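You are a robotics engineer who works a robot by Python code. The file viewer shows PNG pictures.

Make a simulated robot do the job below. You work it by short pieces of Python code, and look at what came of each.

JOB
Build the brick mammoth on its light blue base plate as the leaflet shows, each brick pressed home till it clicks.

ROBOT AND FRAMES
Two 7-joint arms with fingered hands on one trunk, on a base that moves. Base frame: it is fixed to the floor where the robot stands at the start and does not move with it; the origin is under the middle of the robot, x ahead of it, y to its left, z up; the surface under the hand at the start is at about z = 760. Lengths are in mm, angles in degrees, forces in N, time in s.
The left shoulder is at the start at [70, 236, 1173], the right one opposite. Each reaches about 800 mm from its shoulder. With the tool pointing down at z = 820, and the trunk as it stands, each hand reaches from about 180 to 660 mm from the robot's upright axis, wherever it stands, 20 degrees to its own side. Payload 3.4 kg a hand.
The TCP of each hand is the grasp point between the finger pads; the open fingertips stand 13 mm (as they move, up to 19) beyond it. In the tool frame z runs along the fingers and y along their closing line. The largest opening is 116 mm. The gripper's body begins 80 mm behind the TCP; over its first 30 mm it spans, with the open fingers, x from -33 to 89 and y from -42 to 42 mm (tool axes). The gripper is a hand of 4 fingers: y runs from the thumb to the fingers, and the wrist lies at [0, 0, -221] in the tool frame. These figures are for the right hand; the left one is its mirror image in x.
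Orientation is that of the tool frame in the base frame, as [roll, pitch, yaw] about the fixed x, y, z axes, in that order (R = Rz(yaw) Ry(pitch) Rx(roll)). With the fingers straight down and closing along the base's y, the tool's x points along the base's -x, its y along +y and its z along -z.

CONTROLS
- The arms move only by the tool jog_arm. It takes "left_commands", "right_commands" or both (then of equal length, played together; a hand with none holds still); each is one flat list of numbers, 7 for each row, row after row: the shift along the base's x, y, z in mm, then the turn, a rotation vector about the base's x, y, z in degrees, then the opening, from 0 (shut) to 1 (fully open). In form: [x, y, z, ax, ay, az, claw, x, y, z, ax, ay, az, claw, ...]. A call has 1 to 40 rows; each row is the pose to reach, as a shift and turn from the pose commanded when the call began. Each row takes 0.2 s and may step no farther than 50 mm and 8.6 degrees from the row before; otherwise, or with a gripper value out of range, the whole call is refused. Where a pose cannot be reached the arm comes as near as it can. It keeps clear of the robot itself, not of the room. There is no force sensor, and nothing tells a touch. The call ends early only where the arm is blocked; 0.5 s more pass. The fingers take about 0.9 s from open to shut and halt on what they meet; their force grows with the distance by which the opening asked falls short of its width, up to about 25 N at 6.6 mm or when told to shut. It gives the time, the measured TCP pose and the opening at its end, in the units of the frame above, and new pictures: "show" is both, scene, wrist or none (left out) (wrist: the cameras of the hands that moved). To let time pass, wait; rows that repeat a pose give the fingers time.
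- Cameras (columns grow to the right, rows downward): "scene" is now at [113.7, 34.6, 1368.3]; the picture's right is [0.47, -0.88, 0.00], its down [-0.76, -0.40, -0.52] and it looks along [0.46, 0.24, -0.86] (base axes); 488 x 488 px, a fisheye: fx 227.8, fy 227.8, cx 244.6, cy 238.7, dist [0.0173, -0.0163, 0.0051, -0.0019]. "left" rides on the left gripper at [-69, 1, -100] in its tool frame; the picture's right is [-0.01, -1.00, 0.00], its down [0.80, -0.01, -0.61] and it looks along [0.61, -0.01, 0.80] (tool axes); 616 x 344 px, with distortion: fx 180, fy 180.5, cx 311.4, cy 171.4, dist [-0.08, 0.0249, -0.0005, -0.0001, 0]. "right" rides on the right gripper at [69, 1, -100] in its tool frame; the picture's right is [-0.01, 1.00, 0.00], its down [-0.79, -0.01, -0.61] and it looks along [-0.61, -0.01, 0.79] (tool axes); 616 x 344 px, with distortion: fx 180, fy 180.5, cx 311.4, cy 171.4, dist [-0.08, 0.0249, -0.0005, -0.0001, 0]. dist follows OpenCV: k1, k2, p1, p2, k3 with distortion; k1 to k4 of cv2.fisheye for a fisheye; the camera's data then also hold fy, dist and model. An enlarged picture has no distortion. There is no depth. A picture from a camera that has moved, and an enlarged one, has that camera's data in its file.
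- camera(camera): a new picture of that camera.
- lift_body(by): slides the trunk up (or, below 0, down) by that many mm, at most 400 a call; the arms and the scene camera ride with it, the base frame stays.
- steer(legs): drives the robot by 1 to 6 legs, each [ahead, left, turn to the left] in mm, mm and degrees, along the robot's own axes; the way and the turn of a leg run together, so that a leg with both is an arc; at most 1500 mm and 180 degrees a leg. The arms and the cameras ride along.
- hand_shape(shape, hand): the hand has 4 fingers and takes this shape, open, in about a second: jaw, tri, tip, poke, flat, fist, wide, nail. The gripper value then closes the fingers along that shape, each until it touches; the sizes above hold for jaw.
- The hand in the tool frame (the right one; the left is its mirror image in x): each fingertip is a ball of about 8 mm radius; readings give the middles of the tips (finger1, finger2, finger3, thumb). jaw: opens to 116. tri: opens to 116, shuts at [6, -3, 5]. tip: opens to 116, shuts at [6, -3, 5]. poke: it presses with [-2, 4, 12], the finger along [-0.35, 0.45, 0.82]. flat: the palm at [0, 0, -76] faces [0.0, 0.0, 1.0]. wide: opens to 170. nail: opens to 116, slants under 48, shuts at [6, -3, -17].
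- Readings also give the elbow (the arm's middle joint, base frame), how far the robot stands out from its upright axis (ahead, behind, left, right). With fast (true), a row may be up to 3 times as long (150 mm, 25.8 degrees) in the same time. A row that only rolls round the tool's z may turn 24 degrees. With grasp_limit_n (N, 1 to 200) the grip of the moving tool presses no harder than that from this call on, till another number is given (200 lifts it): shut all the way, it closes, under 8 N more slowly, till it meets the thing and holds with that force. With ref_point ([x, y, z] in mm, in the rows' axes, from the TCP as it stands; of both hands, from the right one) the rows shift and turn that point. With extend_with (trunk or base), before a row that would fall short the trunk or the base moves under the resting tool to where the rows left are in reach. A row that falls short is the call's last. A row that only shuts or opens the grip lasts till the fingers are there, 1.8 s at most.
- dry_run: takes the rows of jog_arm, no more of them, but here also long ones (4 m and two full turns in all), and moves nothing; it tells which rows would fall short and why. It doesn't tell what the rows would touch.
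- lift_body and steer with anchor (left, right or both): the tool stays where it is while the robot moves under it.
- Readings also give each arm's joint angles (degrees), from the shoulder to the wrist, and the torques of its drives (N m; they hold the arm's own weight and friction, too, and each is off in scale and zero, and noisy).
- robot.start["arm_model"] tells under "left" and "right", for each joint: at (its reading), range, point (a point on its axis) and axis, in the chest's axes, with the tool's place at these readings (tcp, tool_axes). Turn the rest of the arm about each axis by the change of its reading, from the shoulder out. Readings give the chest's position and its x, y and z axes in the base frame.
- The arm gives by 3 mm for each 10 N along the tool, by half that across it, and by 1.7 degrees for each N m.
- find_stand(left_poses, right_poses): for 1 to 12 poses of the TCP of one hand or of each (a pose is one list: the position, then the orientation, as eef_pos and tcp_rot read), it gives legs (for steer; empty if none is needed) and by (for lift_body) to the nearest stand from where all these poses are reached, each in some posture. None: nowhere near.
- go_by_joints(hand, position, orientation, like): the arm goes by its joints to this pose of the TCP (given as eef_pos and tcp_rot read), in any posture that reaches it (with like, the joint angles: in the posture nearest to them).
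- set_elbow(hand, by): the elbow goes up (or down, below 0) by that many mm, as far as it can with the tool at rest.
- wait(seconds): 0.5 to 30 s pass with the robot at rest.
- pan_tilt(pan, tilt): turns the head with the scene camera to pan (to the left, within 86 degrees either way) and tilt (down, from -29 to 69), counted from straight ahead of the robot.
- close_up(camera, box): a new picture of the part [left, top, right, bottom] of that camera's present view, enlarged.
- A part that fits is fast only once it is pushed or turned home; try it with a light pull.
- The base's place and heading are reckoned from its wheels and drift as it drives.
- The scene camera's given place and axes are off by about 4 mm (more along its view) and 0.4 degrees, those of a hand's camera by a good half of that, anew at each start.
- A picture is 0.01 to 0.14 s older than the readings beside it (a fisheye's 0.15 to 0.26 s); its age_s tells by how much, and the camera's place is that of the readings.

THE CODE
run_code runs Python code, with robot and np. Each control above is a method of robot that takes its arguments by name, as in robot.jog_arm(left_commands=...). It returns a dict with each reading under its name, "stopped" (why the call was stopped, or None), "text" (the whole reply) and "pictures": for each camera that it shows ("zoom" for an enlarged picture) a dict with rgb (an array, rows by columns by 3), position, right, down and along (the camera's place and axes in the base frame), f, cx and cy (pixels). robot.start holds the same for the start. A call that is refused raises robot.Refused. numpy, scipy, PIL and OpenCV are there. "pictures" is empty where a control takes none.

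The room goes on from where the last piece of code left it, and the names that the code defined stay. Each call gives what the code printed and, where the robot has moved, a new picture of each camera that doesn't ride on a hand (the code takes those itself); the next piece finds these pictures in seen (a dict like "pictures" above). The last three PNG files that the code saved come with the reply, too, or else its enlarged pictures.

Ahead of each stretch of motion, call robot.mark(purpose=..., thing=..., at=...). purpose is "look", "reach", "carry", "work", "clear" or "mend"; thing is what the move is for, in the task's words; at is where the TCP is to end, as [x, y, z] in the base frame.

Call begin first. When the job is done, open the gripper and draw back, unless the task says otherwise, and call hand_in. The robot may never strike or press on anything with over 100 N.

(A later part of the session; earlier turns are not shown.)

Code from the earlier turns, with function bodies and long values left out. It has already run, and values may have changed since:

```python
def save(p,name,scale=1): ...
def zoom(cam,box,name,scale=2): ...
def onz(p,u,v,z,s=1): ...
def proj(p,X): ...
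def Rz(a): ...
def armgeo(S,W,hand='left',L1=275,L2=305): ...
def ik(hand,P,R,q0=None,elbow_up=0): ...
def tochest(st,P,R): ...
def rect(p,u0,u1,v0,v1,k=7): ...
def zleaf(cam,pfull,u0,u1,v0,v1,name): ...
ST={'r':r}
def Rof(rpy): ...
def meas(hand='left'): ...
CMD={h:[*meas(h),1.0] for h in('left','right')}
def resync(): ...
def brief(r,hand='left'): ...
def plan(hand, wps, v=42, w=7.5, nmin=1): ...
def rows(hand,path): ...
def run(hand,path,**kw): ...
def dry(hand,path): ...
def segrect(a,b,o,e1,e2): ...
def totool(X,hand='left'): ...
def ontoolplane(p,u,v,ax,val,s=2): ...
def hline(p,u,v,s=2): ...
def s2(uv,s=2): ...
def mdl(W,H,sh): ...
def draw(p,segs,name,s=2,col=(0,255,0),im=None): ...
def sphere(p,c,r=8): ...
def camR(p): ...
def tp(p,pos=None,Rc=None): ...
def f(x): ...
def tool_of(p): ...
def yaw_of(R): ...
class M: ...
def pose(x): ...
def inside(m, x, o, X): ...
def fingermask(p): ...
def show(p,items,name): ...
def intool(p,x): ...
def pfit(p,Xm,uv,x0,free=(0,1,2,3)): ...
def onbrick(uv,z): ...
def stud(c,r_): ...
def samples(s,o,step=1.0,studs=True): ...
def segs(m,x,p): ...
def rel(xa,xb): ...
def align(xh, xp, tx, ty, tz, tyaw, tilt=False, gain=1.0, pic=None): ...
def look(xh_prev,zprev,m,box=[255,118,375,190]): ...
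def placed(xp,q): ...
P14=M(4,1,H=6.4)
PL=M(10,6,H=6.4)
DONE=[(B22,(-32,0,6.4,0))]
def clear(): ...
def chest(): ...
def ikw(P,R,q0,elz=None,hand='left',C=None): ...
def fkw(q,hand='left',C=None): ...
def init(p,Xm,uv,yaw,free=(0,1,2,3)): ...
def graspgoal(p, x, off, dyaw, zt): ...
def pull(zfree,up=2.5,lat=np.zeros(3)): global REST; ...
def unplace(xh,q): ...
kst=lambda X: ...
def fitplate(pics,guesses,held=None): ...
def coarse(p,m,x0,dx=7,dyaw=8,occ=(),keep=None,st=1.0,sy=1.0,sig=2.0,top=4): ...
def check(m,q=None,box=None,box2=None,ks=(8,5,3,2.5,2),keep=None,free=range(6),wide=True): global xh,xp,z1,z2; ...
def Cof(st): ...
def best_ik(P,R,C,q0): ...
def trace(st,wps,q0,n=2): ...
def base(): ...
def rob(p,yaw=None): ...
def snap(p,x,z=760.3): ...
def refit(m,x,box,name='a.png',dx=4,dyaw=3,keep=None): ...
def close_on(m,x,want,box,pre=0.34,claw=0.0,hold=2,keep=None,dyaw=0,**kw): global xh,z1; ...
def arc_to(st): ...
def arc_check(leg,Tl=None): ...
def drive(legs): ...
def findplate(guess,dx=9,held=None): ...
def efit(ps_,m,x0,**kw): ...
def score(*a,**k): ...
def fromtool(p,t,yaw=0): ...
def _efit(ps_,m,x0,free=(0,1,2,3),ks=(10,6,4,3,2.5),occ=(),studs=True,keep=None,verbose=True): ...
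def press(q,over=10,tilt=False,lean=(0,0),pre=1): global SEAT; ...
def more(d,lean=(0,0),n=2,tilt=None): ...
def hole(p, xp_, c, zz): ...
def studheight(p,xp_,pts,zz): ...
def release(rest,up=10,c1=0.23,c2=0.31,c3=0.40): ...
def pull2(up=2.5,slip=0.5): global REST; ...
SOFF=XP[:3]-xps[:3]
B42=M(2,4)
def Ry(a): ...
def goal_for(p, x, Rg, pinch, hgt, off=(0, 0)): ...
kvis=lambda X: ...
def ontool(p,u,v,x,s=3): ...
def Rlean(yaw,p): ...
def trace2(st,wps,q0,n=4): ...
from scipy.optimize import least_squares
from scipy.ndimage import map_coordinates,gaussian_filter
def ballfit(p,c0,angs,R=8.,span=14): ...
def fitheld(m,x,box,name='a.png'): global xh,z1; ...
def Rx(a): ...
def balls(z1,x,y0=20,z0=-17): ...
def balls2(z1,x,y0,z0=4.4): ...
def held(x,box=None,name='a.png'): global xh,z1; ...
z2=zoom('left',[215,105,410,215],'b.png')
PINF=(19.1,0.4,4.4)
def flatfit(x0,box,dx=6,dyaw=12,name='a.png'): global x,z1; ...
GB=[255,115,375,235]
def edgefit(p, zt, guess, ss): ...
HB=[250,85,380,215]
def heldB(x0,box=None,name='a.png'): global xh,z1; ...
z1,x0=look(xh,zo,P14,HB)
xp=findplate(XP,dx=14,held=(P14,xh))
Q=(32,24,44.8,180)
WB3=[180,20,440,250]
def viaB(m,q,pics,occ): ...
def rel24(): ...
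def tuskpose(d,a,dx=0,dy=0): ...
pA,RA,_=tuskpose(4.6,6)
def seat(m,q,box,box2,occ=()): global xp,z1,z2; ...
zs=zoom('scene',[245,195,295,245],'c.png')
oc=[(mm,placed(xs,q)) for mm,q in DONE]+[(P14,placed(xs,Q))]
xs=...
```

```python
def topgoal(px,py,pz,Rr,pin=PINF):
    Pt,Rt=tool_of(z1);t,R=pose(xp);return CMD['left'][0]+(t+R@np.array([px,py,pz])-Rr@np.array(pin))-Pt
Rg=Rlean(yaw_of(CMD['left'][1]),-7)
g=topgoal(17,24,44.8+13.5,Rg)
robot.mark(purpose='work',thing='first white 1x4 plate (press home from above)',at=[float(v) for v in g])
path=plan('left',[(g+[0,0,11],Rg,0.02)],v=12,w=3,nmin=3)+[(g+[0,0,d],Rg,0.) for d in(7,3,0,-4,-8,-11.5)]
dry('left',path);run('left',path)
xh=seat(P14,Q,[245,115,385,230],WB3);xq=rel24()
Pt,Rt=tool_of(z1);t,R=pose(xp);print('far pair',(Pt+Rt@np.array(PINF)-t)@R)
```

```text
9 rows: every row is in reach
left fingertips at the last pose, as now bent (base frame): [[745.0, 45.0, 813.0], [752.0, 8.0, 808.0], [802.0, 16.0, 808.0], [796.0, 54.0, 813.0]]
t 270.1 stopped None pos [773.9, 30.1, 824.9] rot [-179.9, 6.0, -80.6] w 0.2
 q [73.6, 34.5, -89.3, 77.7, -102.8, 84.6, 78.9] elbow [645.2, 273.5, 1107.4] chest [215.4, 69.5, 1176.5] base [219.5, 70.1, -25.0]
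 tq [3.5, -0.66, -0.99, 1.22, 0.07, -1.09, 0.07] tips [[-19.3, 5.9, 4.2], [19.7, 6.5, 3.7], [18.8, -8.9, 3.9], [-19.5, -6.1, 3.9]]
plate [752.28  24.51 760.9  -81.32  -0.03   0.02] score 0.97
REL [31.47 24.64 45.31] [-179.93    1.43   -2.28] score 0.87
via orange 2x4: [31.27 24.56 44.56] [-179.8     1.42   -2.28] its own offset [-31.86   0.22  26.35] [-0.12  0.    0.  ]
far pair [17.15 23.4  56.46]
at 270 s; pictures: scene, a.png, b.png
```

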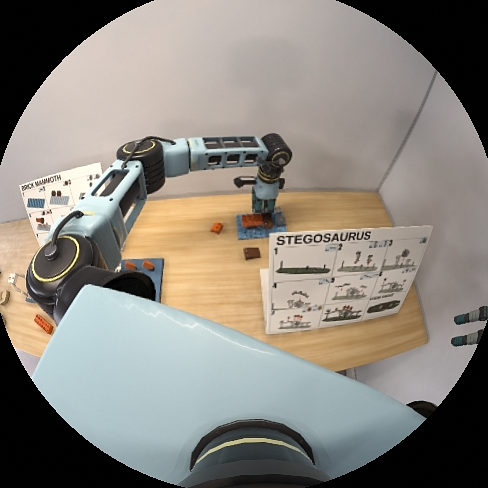

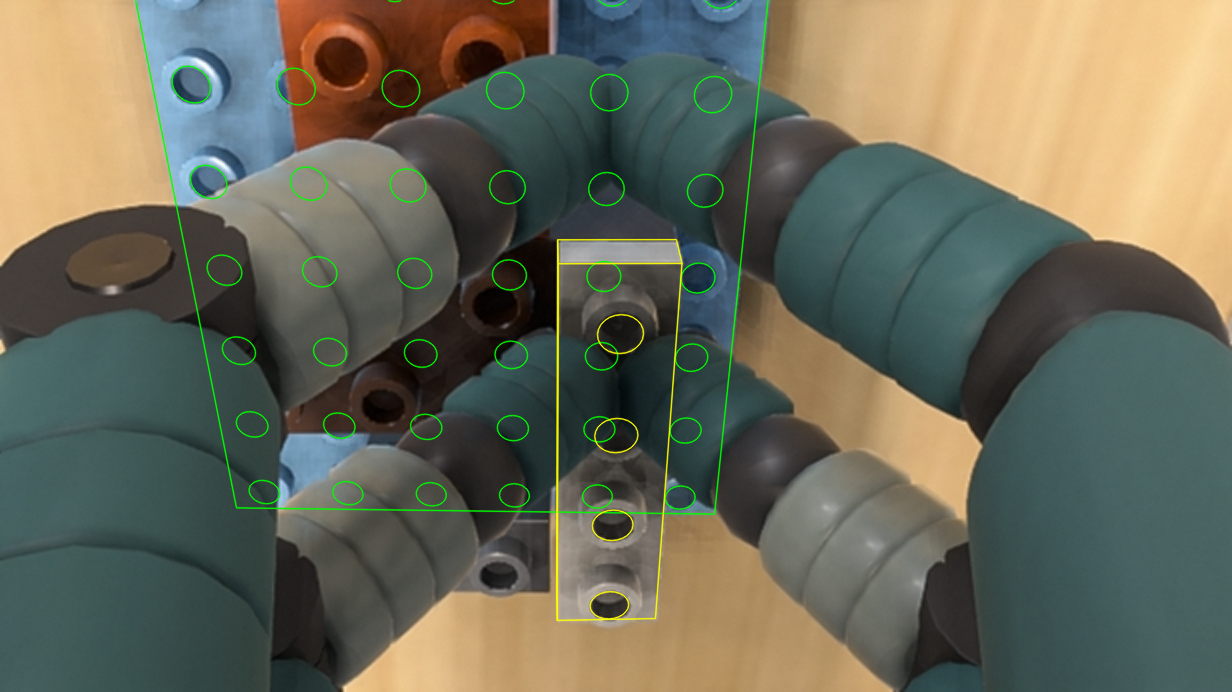

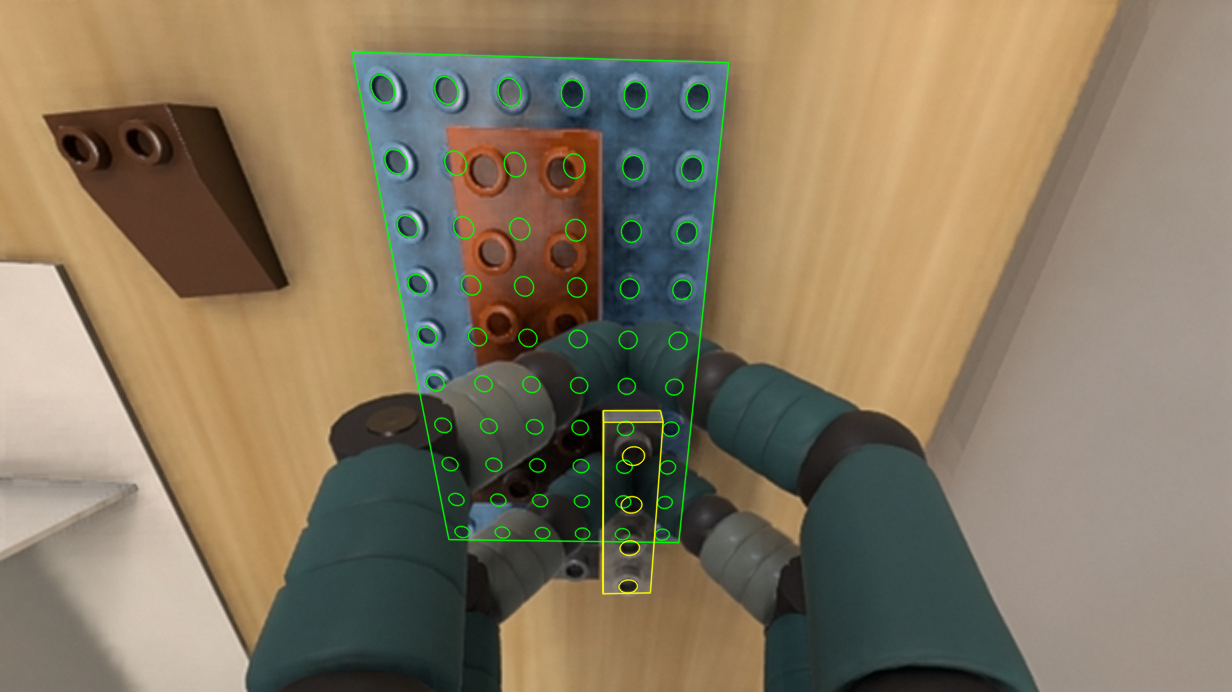

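```python
robot.mark(purpose='clear',thing='first white 1x4 plate (tusk)',at=[float(v) for v in g+[0,0,24]])
run('left',[(g+[0,0,-4],Rg,0.),(g+[0,0,4],Rg,0.),(g+[-1,2,13],Rg,0.2),(g+[-3,5,24],Rg,0.33)])
xh=seat(P14,Q,[245,115,385,230],WB3);xq=rel24()
zs=zoom('scene',[245,195,295,245],'c.png')
```

```text
t 271.6 stopped None pos [771.8, 35.0, 851.0] rot [-180.0, 6.7, -80.6] w 37.9
 q [76.0, 36.8, -88.3, 82.0, -101.4, 88.3, 80.4] elbow [652.0, 284.0, 1124.0] chest [220.1, 68.9, 1176.0] base [219.6, 70.0, -25.0]
 tq [13.38, 0.42, 4.77, 1.36, -0.02, 0.11, 0.02] tips [[-19.5, 28.1, 3.9], [18.1, 27.2, 4.4], [18.6, -27.1, 5.6], [-18.8, -26.4, 4.0]]
plate [752.51  24.27 759.72 -81.05   0.13   0.39] score 0.93
REL [30.78 24.71 46.25] [-179.8     1.18   -1.37] score 0.96
via orange 2x4: [31.07 24.3  45.6 ] [-179.82    1.18   -1.37] its own offset [-32.29   0.39  26.25] [ 0.01  0.   -0.  ]
at 272 s; pictures: scene, a.png, b.png, c.png
```

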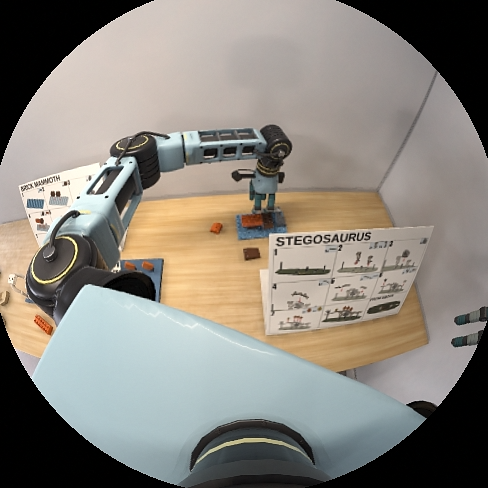

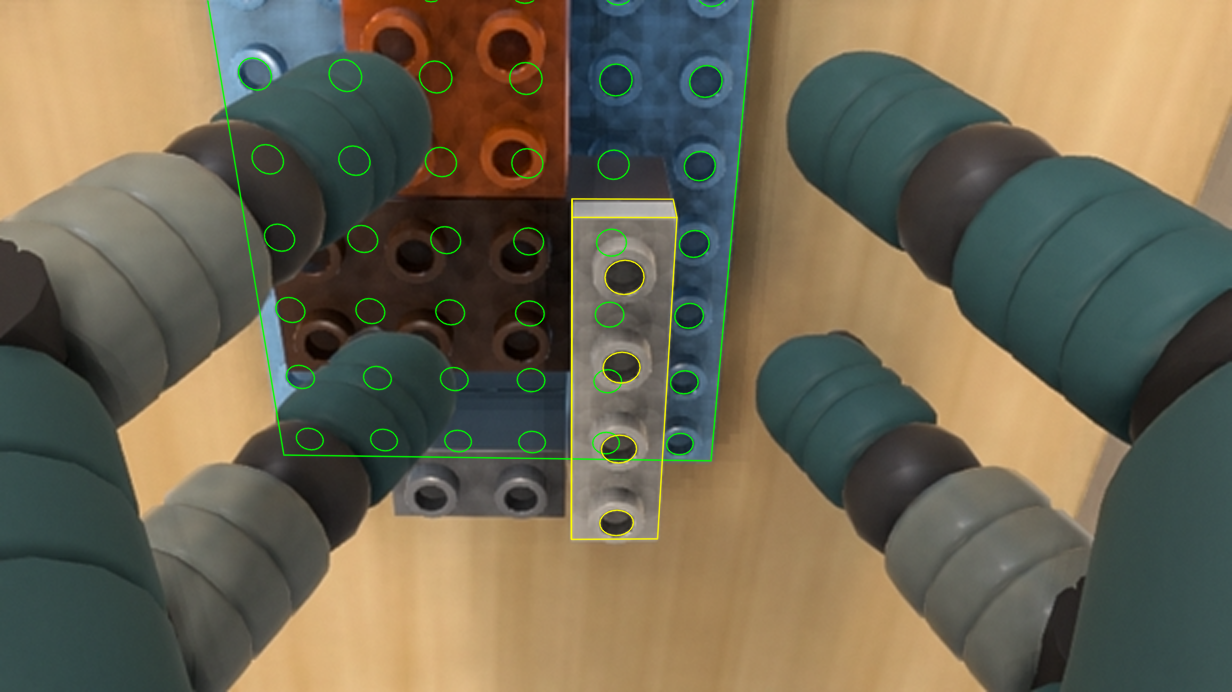

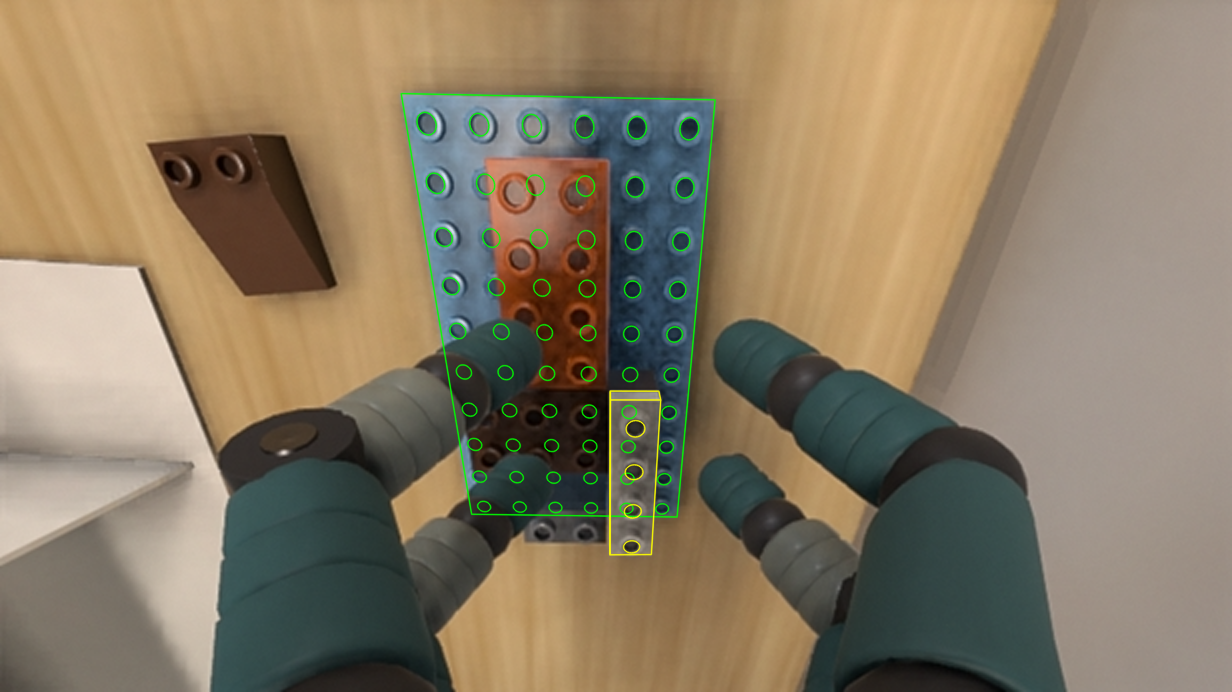

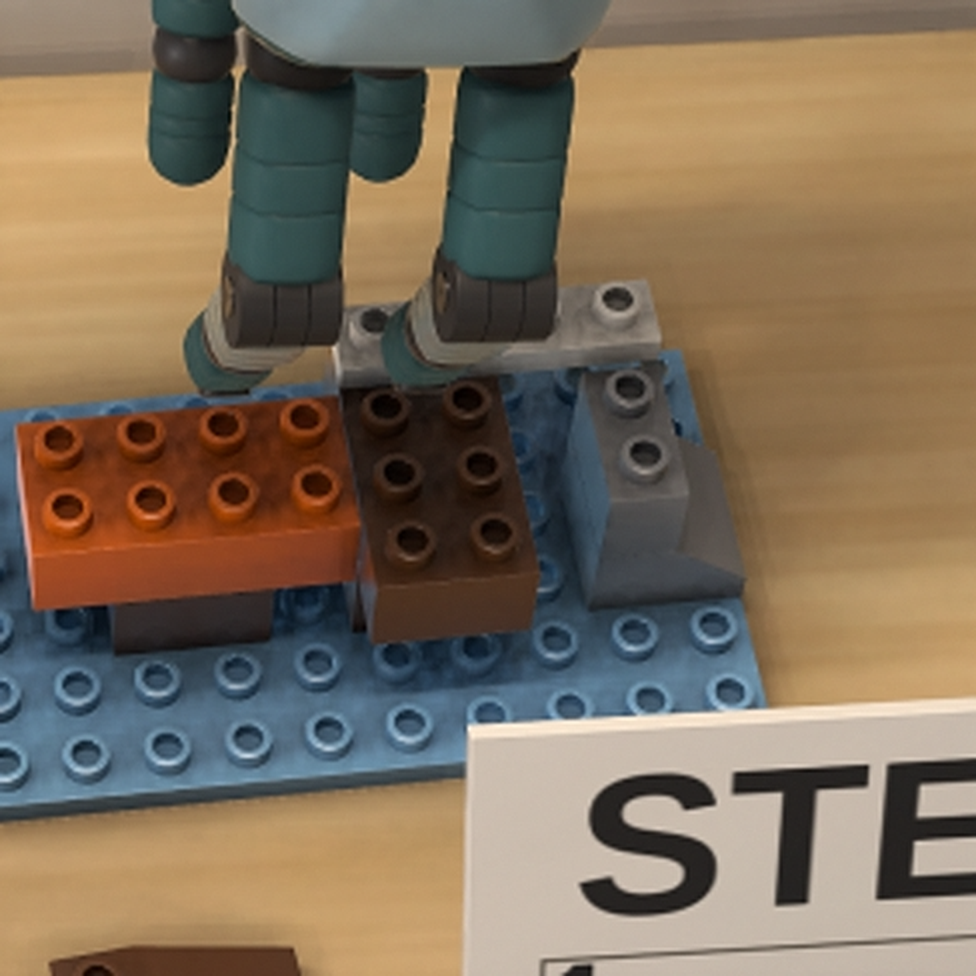

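```python
def blob(p,uv,r=7):
    im=gaussian_filter(p['rgb'].astype(float).mean(2),.8);u0,v0=uv
    for it in range(4):
        yy,xx=np.mgrid[int(v0)-r:int(v0)+r+2,int(u0)-r:int(u0)+r+2];m_=((xx-u0)/r)**2+((yy-v0)/(r*.85))**2<1
        v=im[yy,xx];lo,hi=np.percentile(v[m_],[10,90]);w=np.clip((hi-v)/(hi-lo+1e-9)-.35,0,.3)*m_
        u0,v0=(w*xx).sum()/w.sum(),(w*yy).sum()/w.sum()
    return np.array([u0,v0])
def scenefit(zs,refs,tests,x0,r=9):
    # refs/tests: stud top centres in the plate frame
    x_=x0.copy()
    for it in range(2):
        t,R=pose(x_);uv=np.array([blob(zs,u,r) for u in proj(zs,np.array(refs,float)@R.T+t)])
        def f(a):
            y=x_.copy();y[[0,1,3]]=a;t,R=pose(y);return (proj(zs,np.array(refs,float)@R.T+t)-uv).ravel()
        s=least_squares(f,x_[[0,1,3]],loss='soft_l1',f_scale=.4);x_[[0,1,3]]=s.x
    print('ref residuals',s.fun.reshape(-1,2).round(1).tolist());t,R=pose(x_)
    for c in tests:
        c=np.array(c,float);u=proj(zs,(c@R.T+t)[None])[0];b=blob(zs,u,r)
        J=np.array([proj(zs,((c+e)@R.T+t)[None])[0]-u for e in([1,0,0],[0,0,1])]).T
        print(c,'dx,dz',np.linalg.solve(J,b-u))
    return x_
xs2=xs.copy();xs2[:2]+=[0,-.6]
refs=[(a,b,49.1) for a in(-56,-40,-24,-8) for b in(-8,8)]+[(56,8,49.1),(56,-8,49.1),(8,-8,49.1),(24,-8,49.1),(8,-24,49.1),(24,-24,49.1)]
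xs2=scenefit(zs,refs,[(8,24,55.5),(56,24,55.5),(8,8,49.1),(24,8,49.1)],xs2)
```

```text
ref residuals [[-0.9, 0.2], [-1.3, 0.1], [-0.7, 0.1], [-1.0, -0.3], [-0.3, -0.4], [-0.7, -0.4], [0.1, -0.5], [-0.2, -0.7], [1.0, -0.7], [1.4, -0.4], [0.4, 1.4], [0.9, 1.5], [0.6, 2.1], [1.1, 2.3]]
[ 8.  24.  55.5] dx,dz [ 0.66 -0.1 ]
[56.  24.  55.5] dx,dz [-0.56  0.45]
[ 8.   8.  49.1] dx,dz [-0.16  0.72]
[24.   8.  49.1] dx,dz [-0.33  0.7 ]
at 272 s; pictures: none, as the robot has not moved
```

```python
DONE.append((P14,Q));XP=xp.copy()
for st in((-10,35,-25,1176),(-30,35,-25,1176)):
    trace2(st,[(326,0,830,-85,0),(326,0,775,-85,0),(300,-15,775,-173,0),(286,-18,775,-173,-20.5)],[60,50,-75,90,-100,80,70])
g=np.array([677,180,925.])
robot.mark(purpose='reach',thing='second white 1x4 plate (tusk)',at=[326,0,775])
path=plan('left',[(np.array([755,65,895.]),Rlean(-82,-4),0.3),(g,Rlean(-86,0),0.27)],v=40)
dry('left',path);run('left',path);clear()
leg=arc_to((-20,35,-25));print(leg);arc_check(leg)
```

```text
(-10, 35, -25, 1176) S [ 152.98  217.59 1176.  ]
   (326, 0, 830, -85, 0) err 0.0 [  66.   45.  -92.  128. -116.   85.  114.] el [ 402.  293. 1088.] wr [ 326.    0. 1051.] LS 204 LM 394
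   (326, 0, 775, -85, 0) err 0.0 [  61.   43.  -97.  122. -123.   79.  113.] el [ 395.  288. 1067.] wr [326.   0. 996.] LS 183 LM 395
   (300, -15, 775, -173, 0) err 0.0 [  72.   36. -109.  122. -119.   74.   35.] el [ 413.  250. 1095.] wr [300. -15. 996.] LS 197 LM 412
   (286, -18, 775, -173, -20.5) err 0.0 [  75.   19. -120.  125. -134.   89.   59.] el [ 411.  171. 1095.] wr [209. -27. 982.] LS 211 LM 466
(-30, 35, -25, 1176) S [ 132.98  217.59 1176.  ]
   (326, 0, 830, -85, 0) err 0.0 [  65.   46.  -90.  125. -115.   85.  110.] el [ 381.  298. 1088.] wr [ 326.    0. 1051.] LS 208 LM 409
   (326, 0, 775, -85, 0) err 0.0 [  60.   44.  -94.  119. -121.   79.  109.] el [ 374.  293. 1067.] wr [326.   0. 996.] LS 185 LM 409
   (300, -15, 775, -173, 0) err 0.0 [  71.   38. -107.  120. -118.   74.   30.] el [ 391.  260. 1092.] wr [300. -15. 996.] LS 202 LM 422
   (286, -18, 775, -173, -20.5) err 0.0 [  75.   22. -119.  124. -135.   87.   55.] el [ 394.  186. 1097.] wr [209. -27. 982.] LS 229 LM 468
6 rows: every row is in reach
left fingertips at the last pose, as now bent (base frame): [[649.0, 198.0, 921.0], [652.0, 160.0, 921.0], [706.0, 163.0, 920.0], [703.0, 201.0, 920.0]]
t 273.4 stopped None pos [678.5, 181.4, 923.8] rot [-179.9, -0.2, -85.9] w 30.0
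 q [75.9, 80.5, -81.3, 128.2, -95.0, 87.1, 76.8] elbow [558.4, 465.1, 1162.2] chest [220.6, 69.3, 1175.4] base [219.5, 70.0, -25.0]
 tq [6.92, 1.63, 4.37, 1.15, 0.01, 0.01, 0.02] tips [[-18.5, 23.6, 5.6], [18.9, 23.1, 5.5], [19.9, -24.2, 5.5], [-19.0, -24.1, 4.5]]
 clearance (axis) steg fore 232 upper 321 hand 201 | mam fore 225 upper 229 hand 315
[np.float64(-202.2690758343532), np.float64(-132.93784623318027), np.float64(0.0)]
min: column, hand-mam, cam-mam, hand-steg, cam-steg, right-steg, relbow-wall [ 39. 315. 247. 137. 218. 283. 183.]
at 273 s; pictures: scene
```

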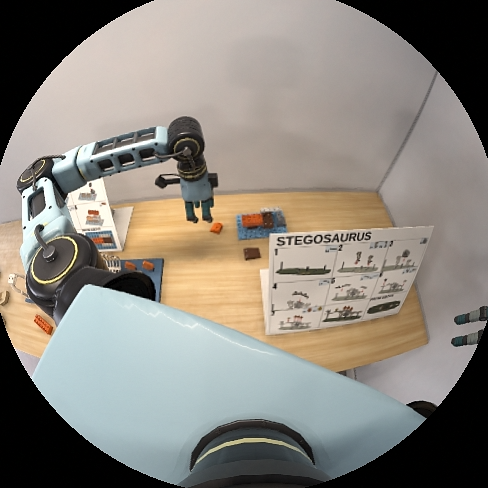

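```python
drive([leg]);clear()
ps=robot.camera(camera='scene')['pictures']['scene'];uv=proj(ps,np.array([[322,-18,765.]]))[0];print(uv)
zs=zoom('scene',[int(uv[0]-40),int(uv[1]-40),int(uv[0]+40),int(uv[1]+40)],'c.png')
x=np.array([324,-18,760.4,-87,0,0.])
c=[efit(zs,P14,g_,free=(0,1,3),ks=(8,5,3,2),verbose=False) for g_ in coarse(zs,P14,x,dx=14,dyaw=9,top=4)]
sc=[score(zs,P14,a) for a in c];x=c[int(np.argmax(sc))];print(x,np.array(sc));show(zs,[(P14,x)],'c.png')
```

```text
t 275.6 stopped None pos [434.6, 144.6, 924.5] rot [-179.9, -0.2, -86.0] w 30.0
 q [76.0, 80.5, -81.2, 128.2, -94.9, 87.2, 76.8] elbow [317.5, 427.7, 1162.4] chest [-23.8, 31.5, 1176.2] base [-23.8, 37.9, -25.2]
 tq [6.96, 0.8, 4.47, 0.65, -0.06, 0.01, -0.02] tips [[-18.5, 23.6, 5.6], [18.9, 23.1, 5.5], [19.9, -24.2, 5.5], [-19.0, -24.1, 4.5]]
 clearance (axis) steg fore 205 upper 462 hand 141 | mam fore 439 upper 449 hand 423
[260.06 280.17]
[321.5  -26.71 760.4  -89.25   0.     0.  ] [0.98 0.98 0.98 0.98]
at 276 s; pictures: scene, c.png
```

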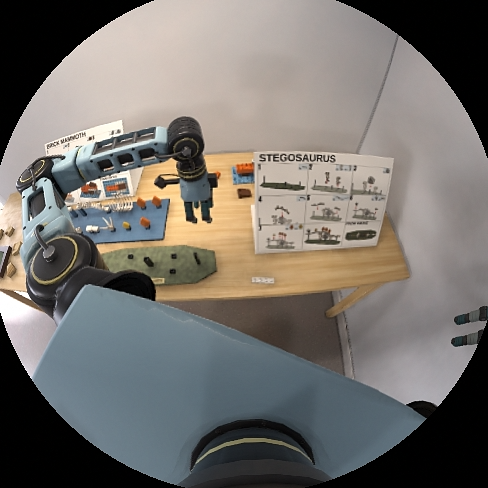

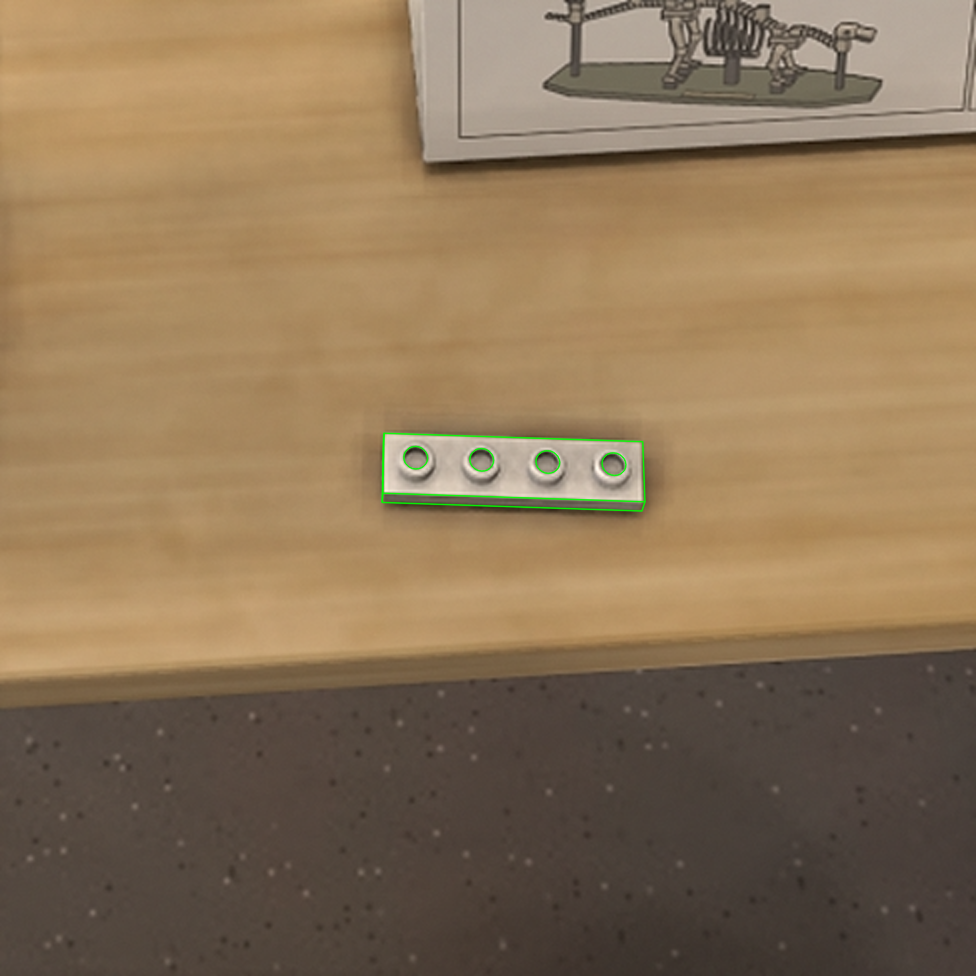

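```python
x[:3]+=SOFF;x[3]+=180
z1=zoom('left',GB,'a.png')
Rg=Rlean(x[3]-180,0)
g=goal_for(z1,x,Rg,PINF,9.3+9,off=(3.5,0));print(g)
robot.mark(purpose='reach',thing='second white 1x4 plate (tusk)',at=[float(v) for v in g-[0,0,9]])
path=plan('left',[(np.array([365,62,895.]),Rlean(-88,0),0.27),(g+[3,4,30],Rg,0.27),(g,Rg,0.27)],v=38)
dry('left',path);run('left',path);clear()
flatfit(x,GB,dx=7,dyaw=3)
```

```text
[317.3    2.41 783.73]
8 rows: every row is in reach
left fingertips at the last pose, as now bent (base frame): [[294.0, 20.0, 779.0], [294.0, -18.0, 779.0], [342.0, -17.0, 779.0], [342.0, 21.0, 779.0]]
t 277.8 stopped None pos [318.7, 0.2, 783.7] rot [180.0, -0.2, -89.1] w 30.0
 q [61.6, 44.9, -95.6, 123.4, -121.4, 80.3, 108.2] elbow [382.0, 293.8, 1067.4] chest [-22.2, 31.3, 1174.6] base [-23.9, 37.9, -25.2]
 tq [8.07, 0.85, 3.46, 2.95, -0.1, -0.09, -0.03] tips [[-18.5, 23.6, 5.6], [18.9, 23.1, 5.5], [19.9, -24.2, 5.5], [-19.0, -24.1, 4.5]]
 clearance (axis) steg fore 193 upper 320 hand 95 | mam fore 402 upper 402 hand 578
[320.23 -21.65 761.08  90.68   0.     0.  ] [0.96 0.96 0.96 0.96]
far pair in part [ 2.24  0.6  18.6 ] near [40.44  0.75 18.43]
at 278 s; pictures: scene, a.png
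```

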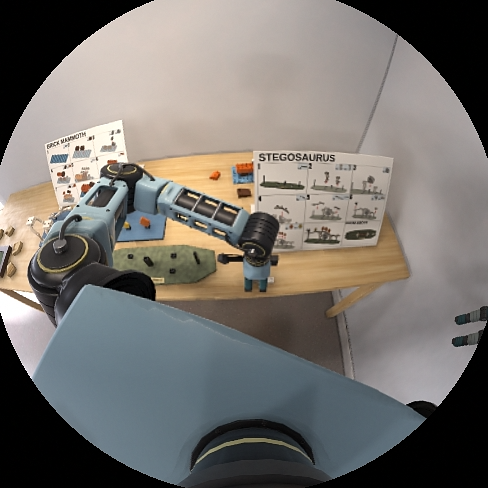

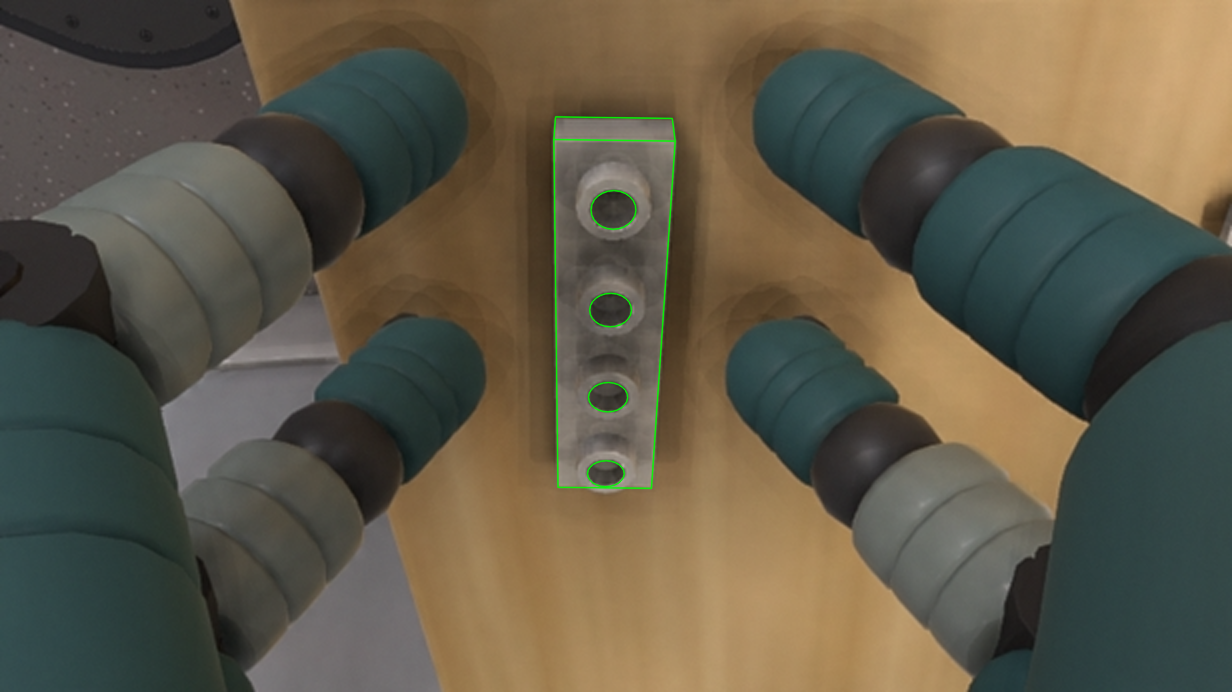

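```python
a=onz(z1,233,2,x[2],2);b=onz(z1,439,688,x[2],2);t_=(a-b)/np.linalg.norm(a-b);EN=np.array([t_[1],-t_[0],0]);ES=(a+b)/2;print(EN,ES,np.degrees(np.arctan2(EN[1],EN[0])),'inside',(x[:3]-ES)@EN)
Pt,Rt=tool_of(z1);off=CMD['left'][0]-Pt
g=CMD['left'][0]+Rz(x[3])@np.array([0.4,-0.6,-9.4])
run('left',[(g+[0,0,4],Rg,0.2),(g,Rg,0.18),(g,Rg,0.),(g,Rg,0.),(g,Rg,0.)],grasp_limit_n=2)
flatfit(x,GB,dx=4,dyaw=4)
```

```text
[0.99 0.11 0.  ] [280.37 -48.66 761.08] 6.062042435608407 inside 42.49220940444387
t 280.2 stopped None pos [317.9, 1.8, 776.5] rot [-179.9, -0.3, -89.2] w 0.0
 q [60.8, 44.7, -96.1, 122.4, -122.5, 79.2, 107.9] elbow [382.4, 294.2, 1066.6] chest [-22.7, 31.3, 1174.6] base [-23.9, 37.9, -25.2]
 tq [8.73, 1.34, 3.22, 2.53, -0.15, 0.0, -0.04] tips [[-19.3, 7.8, 3.6], [19.2, 11.6, 5.4], [18.6, -11.2, 4.8], [-18.3, -5.5, 4.4]]
[320.89 -21.26 760.88  90.86   0.     0.  ] [0.97 0.97 0.97 0.97]
far pair in part [2.38 0.11 9.94] near [40.58  0.07  9.72]
at 280 s; pictures: scene, a.png
```

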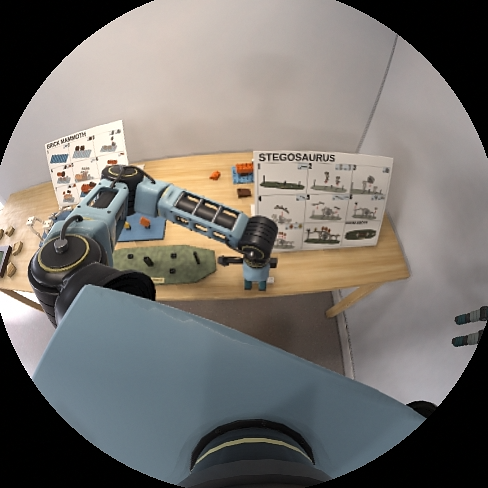

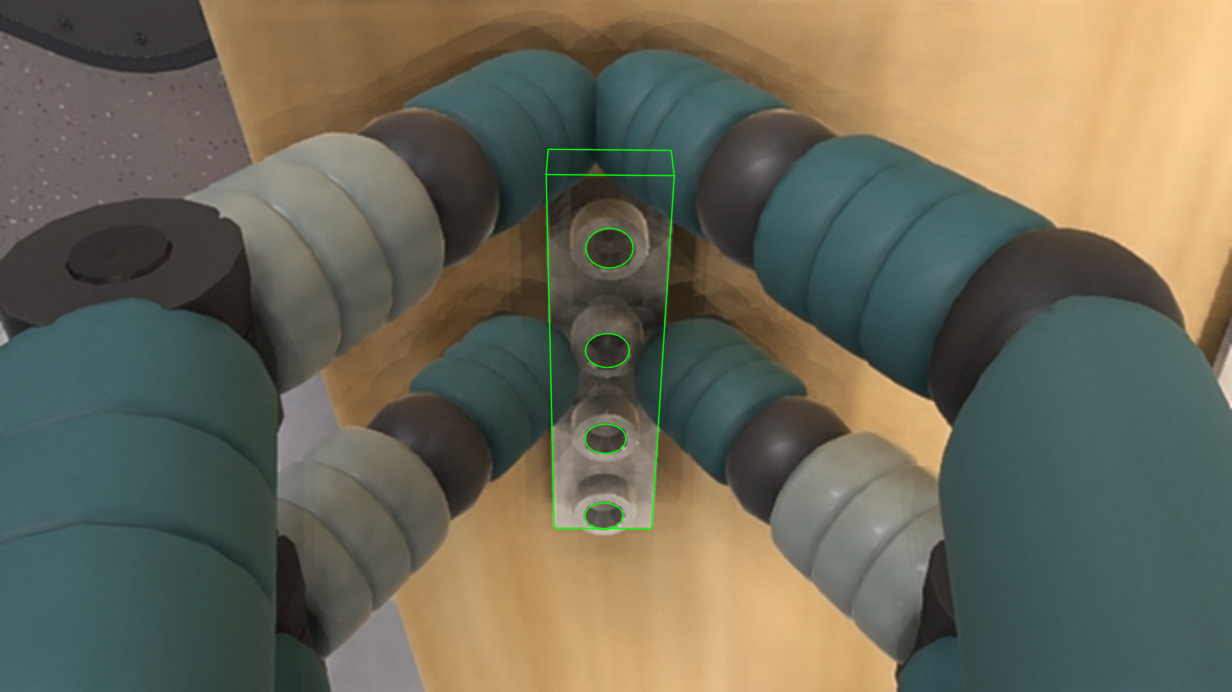

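```python
c0=CMD['left'][0].copy();R0=CMD['left'][1].copy();Pf=c0+R0@np.array(PINF);h0=yaw_of(R0);h1=-175.5
RA_=28.;n=12;path=[];wt=np.ones(n);wt[0]=.6;wt[-1]=.5
cen=Pf+RA_*np.array([np.sin(np.radians(h0)),-np.cos(np.radians(h0)),0])
for t in np.cumsum(wt)/wt.sum():
    h=h0+(h1-h0)*t;Rr=Rz(h-h0)@R0;P=cen+Rz(h-h0)@(Pf-cen)-[0,0,1.0*min(1,t*4)]
    path.append((P-Rr@np.array(PINF),Rr,0.))
robot.mark(purpose='carry',thing='second white 1x4 plate (tusk): slide its end over the table edge',at=[float(v) for v in path[-1][0]])
dry('left',path);run('left',path);clear();Rg=CMD['left'][1]
_,x0=look(x,z1,P14,GB);x0[2]=760.8
flatfit(x0,GB,dx=5,dyaw=16)
e=edgefit(z1,x[2],(ES,EN),np.arange(-70,71,2));print(e.T);print('inside',(x[:3]-ES)@EN-np.median(e[:,1]))
```

```text
12 rows: every row is in reach
left fingertips at the last pose, as now bent (base frame): [[330.0, -35.0, 769.0], [292.0, -34.0, 768.0], [294.0, -58.0, 768.0], [331.0, -48.0, 769.0]]
t 283.1 stopped None pos [312.5, -45.2, 776.1] rot [-179.7, -0.4, -174.9] w 0.0
 q [72.5, 33.1, -106.2, 115.2, -114.8, 73.4, 28.0] elbow [401.4, 234.8, 1093.4] chest [-22.4, 31.2, 1174.3] base [-23.9, 37.9, -25.2]
 tq [7.11, -1.66, 1.49, 2.59, 0.25, -0.36, -0.08] tips [[-20.0, 8.5, 4.6], [18.6, 10.1, 5.1], [18.9, -9.9, 3.4], [-18.3, -5.5, 4.4]]
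 clearance (axis) steg fore 188 upper 267 hand 105 | mam fore 430 upper 430 hand 620
[291.31 -49.25 761.35  27.54   0.     0.  ] [0.81 0.52 0.51 0.51]
far pair in part [ 0.47  1.02 10.45] near [ 35.74 -13.66  10.11]
[[-44.   -42.   -40.   -38.   -36.   -34.   -32.     2.    36.    38.    40.    42.    44.    46.  ]
 [ -1.75  -1.75  -1.45  -1.45  -1.4   -1.45  -1.35   6.25  -2.45  -2.7   -2.4   -2.65  -2.35  -3.  ]]
inside 12.568640915506208
at 283 s; pictures: scene, a.png
```

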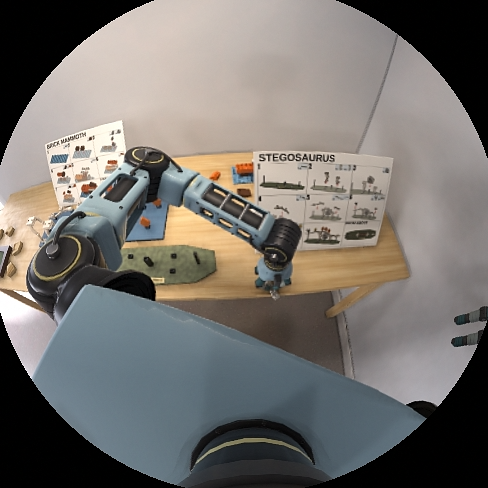

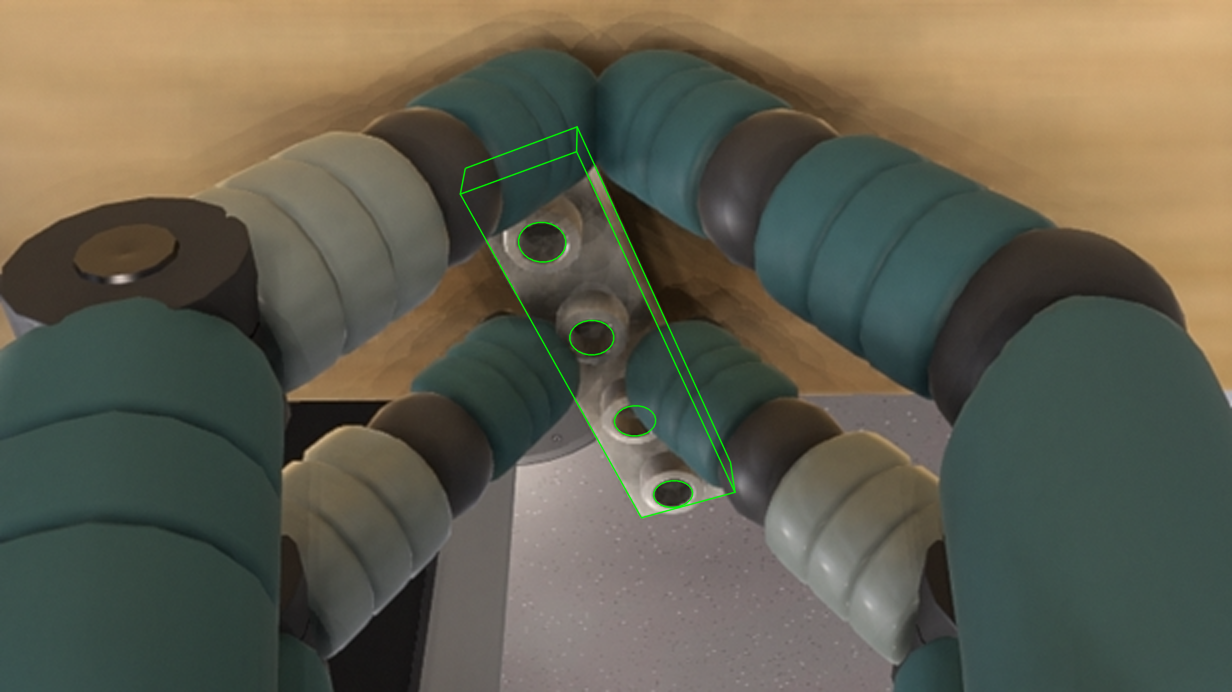

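```python
pf=robot.camera(camera='left')['pictures']['left'];save(pf,'c.png',2)
flatfit(x,HB)
ps=robot.camera(camera='scene')['pictures']['scene']
uv=proj(ps,np.array([[291,-49,765.]]));print(uv)
u,v=uv[0];zs=zoom('scene',[int(u-40),int(v-40),int(u+40),int(v+40)],'b.png')
print(CMD['left']);brief(ST['r'])
pts=edgefit(z1,x[2],(ES,EN),np.arange(-70,71,2));print(pts)
```

```text
[291.45 -49.21 761.4   27.53   0.     0.  ] [0.83 0.83 0.83 0.83]
far pair in part [ 0.33  1.05 10.4 ] near [ 35.6  -13.62  10.06]
[[270.83 290.82]]
[array([311.02, -43.47, 773.33]), array([[-1.  , -0.08, -0.  ],
       [-0.08,  1.  ,  0.  ],
       [-0.  ,  0.  , -1.  ]]), 0.0]
t 283.1 stopped None pos [312.5, -45.2, 776.1] rot [-179.7, -0.4, -174.9] w 0.0
 q [72.5, 33.1, -106.2, 115.2, -114.8, 73.4, 28.0] elbow [401.4, 234.8, 1093.4] chest [-22.4, 31.2, 1174.3] base [-23.9, 37.9, -25.2]
 tq [7.11, -1.66, 1.49, 2.59, 0.25, -0.36, -0.08] tips [[-20.0, 8.5, 4.6], [18.6, 10.1, 5.1], [18.9, -9.9, 3.4], [-18.3, -5.5, 4.4]]
[[-44.    -1.3 ]
 [-42.    -1.55]
 [-40.    -1.4 ]
 [-38.    -1.05]
 [-36.    -1.05]
 [-34.    -1.35]
 [-32.    -1.  ]
 [ 36.    -2.25]
 [ 38.    -2.25]
 [ 40.    -2.65]
 [ 42.    -2.9 ]
 [ 44.    -2.6 ]
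 [ 46.    -2.65]]
at 283 s; pictures: c.png, a.png, b.png
```

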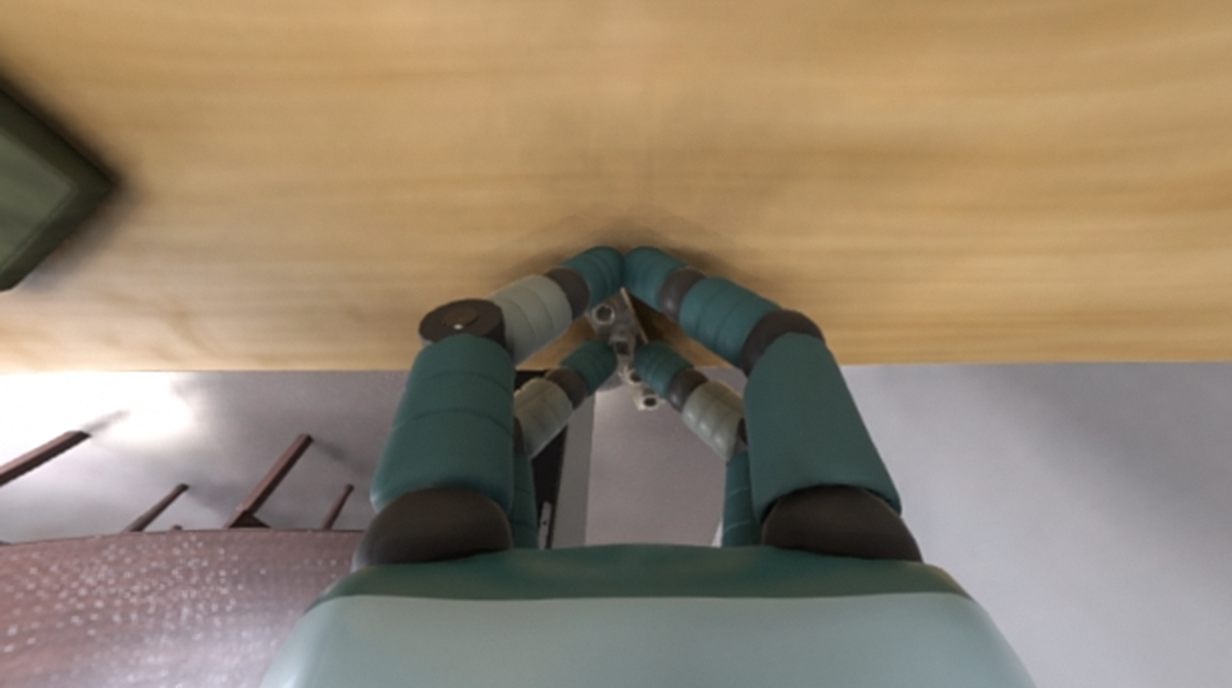

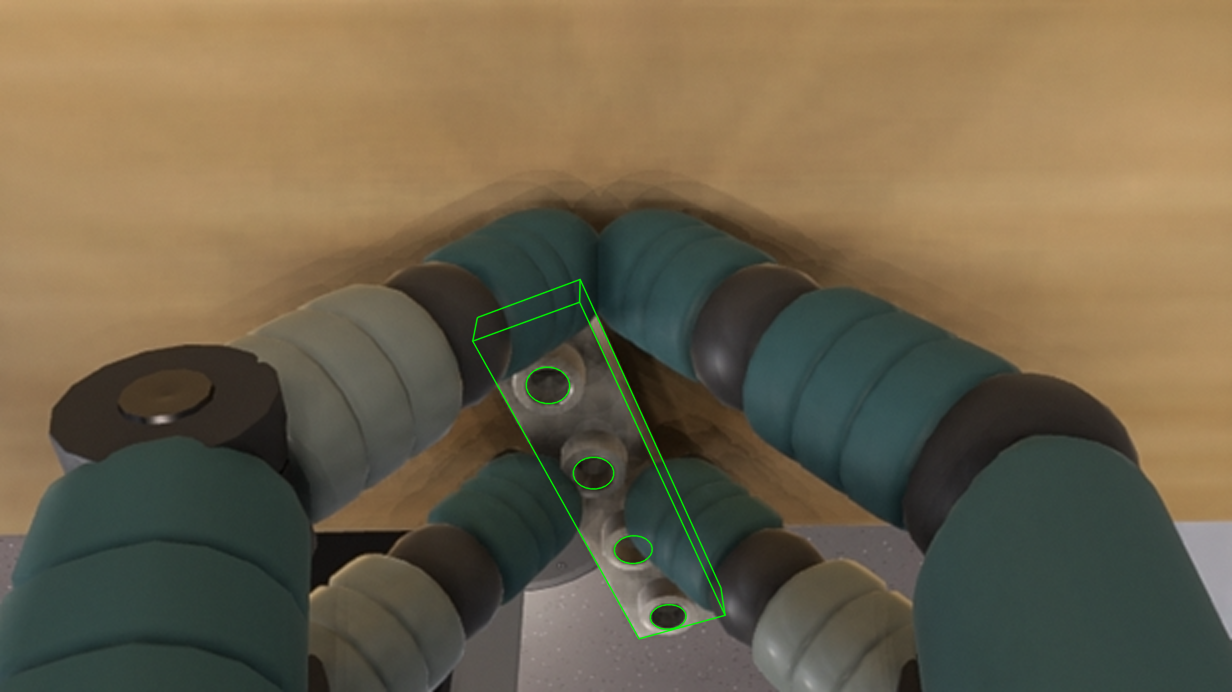

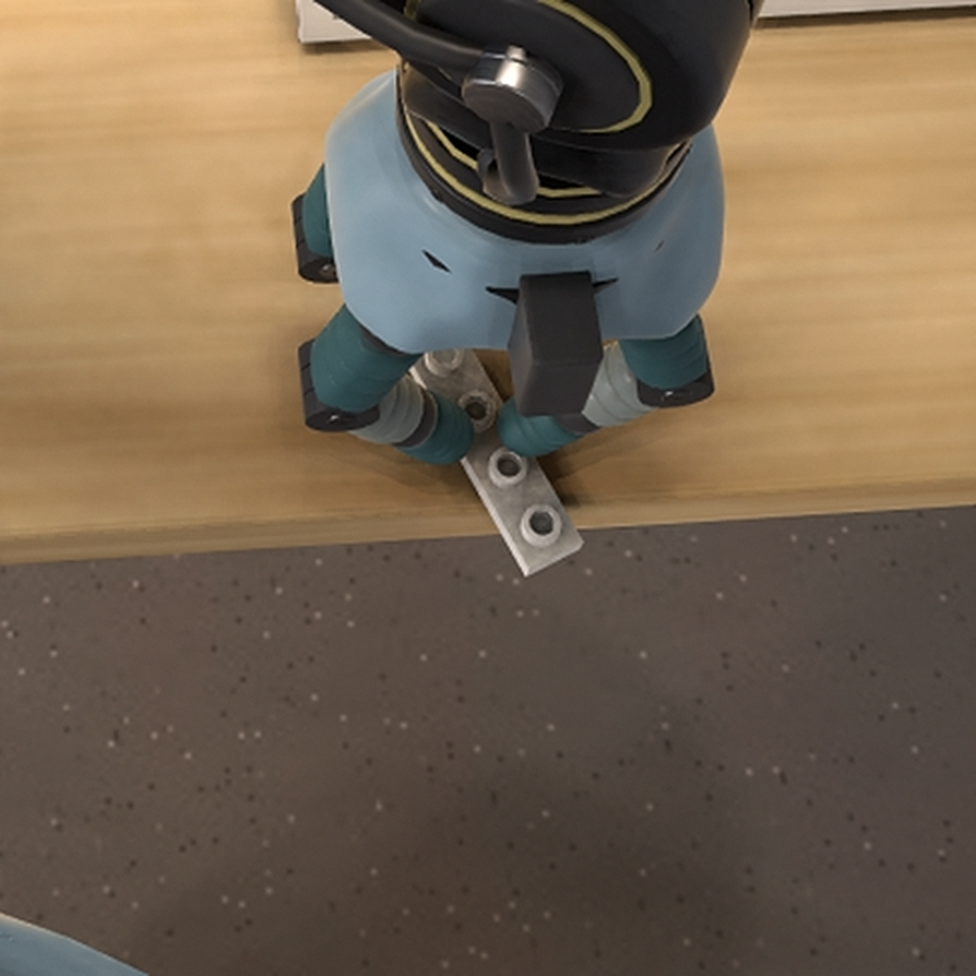

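```python
n7=Rz(7)[:,0]
Rg=Rlean(-173,0)
xs=x.copy();xs[3]=7
g=goal_for(z1,xs,Rg,PINF,11.0,(-11.5,0))
print(g,CMD['left'][0])
robot.mark(purpose='mend',thing='second white plate (tusk)',at=list(g))
c0=CMD['left'][0].copy()
path=[(c0+[0,0,.6],CMD['left'][1],.22),(c0+(g-c0)*.15+[0,0,.6],Rg,.42),(c0+(g-c0)*.7,Rg,.44),(g,Rg,.44)]
r=run('left',path)
flatfit(x,HB)
```

```text
[299.7  -45.3  774.09] [311.02 -43.47 773.33]
t 284.9 stopped None pos [300.0, -44.6, 774.3] rot [-180.0, 0.0, -173.0] w 50.0
 q [71.7, 31.8, -106.5, 116.4, -116.6, 74.4, 32.7] elbow [400.5, 232.3, 1089.2] chest [-22.3, 30.9, 1174.3] base [-23.9, 37.9, -25.2]
 tq [8.91, -1.12, 4.0, 2.58, -0.11, -0.05, 0.05] tips [[-19.3, 32.5, 4.0], [18.4, 33.0, 5.5], [18.8, -33.0, 5.4], [-19.7, -33.5, 4.3]]
[292.46 -49.58 759.99  27.46   0.     0.  ] [0.92 0.92 0.92 0.92]
far pair in part [-11.34   5.27   8.42] near [24.46 -8.06  8.38]
at 285 s; pictures: scene, a.png
```

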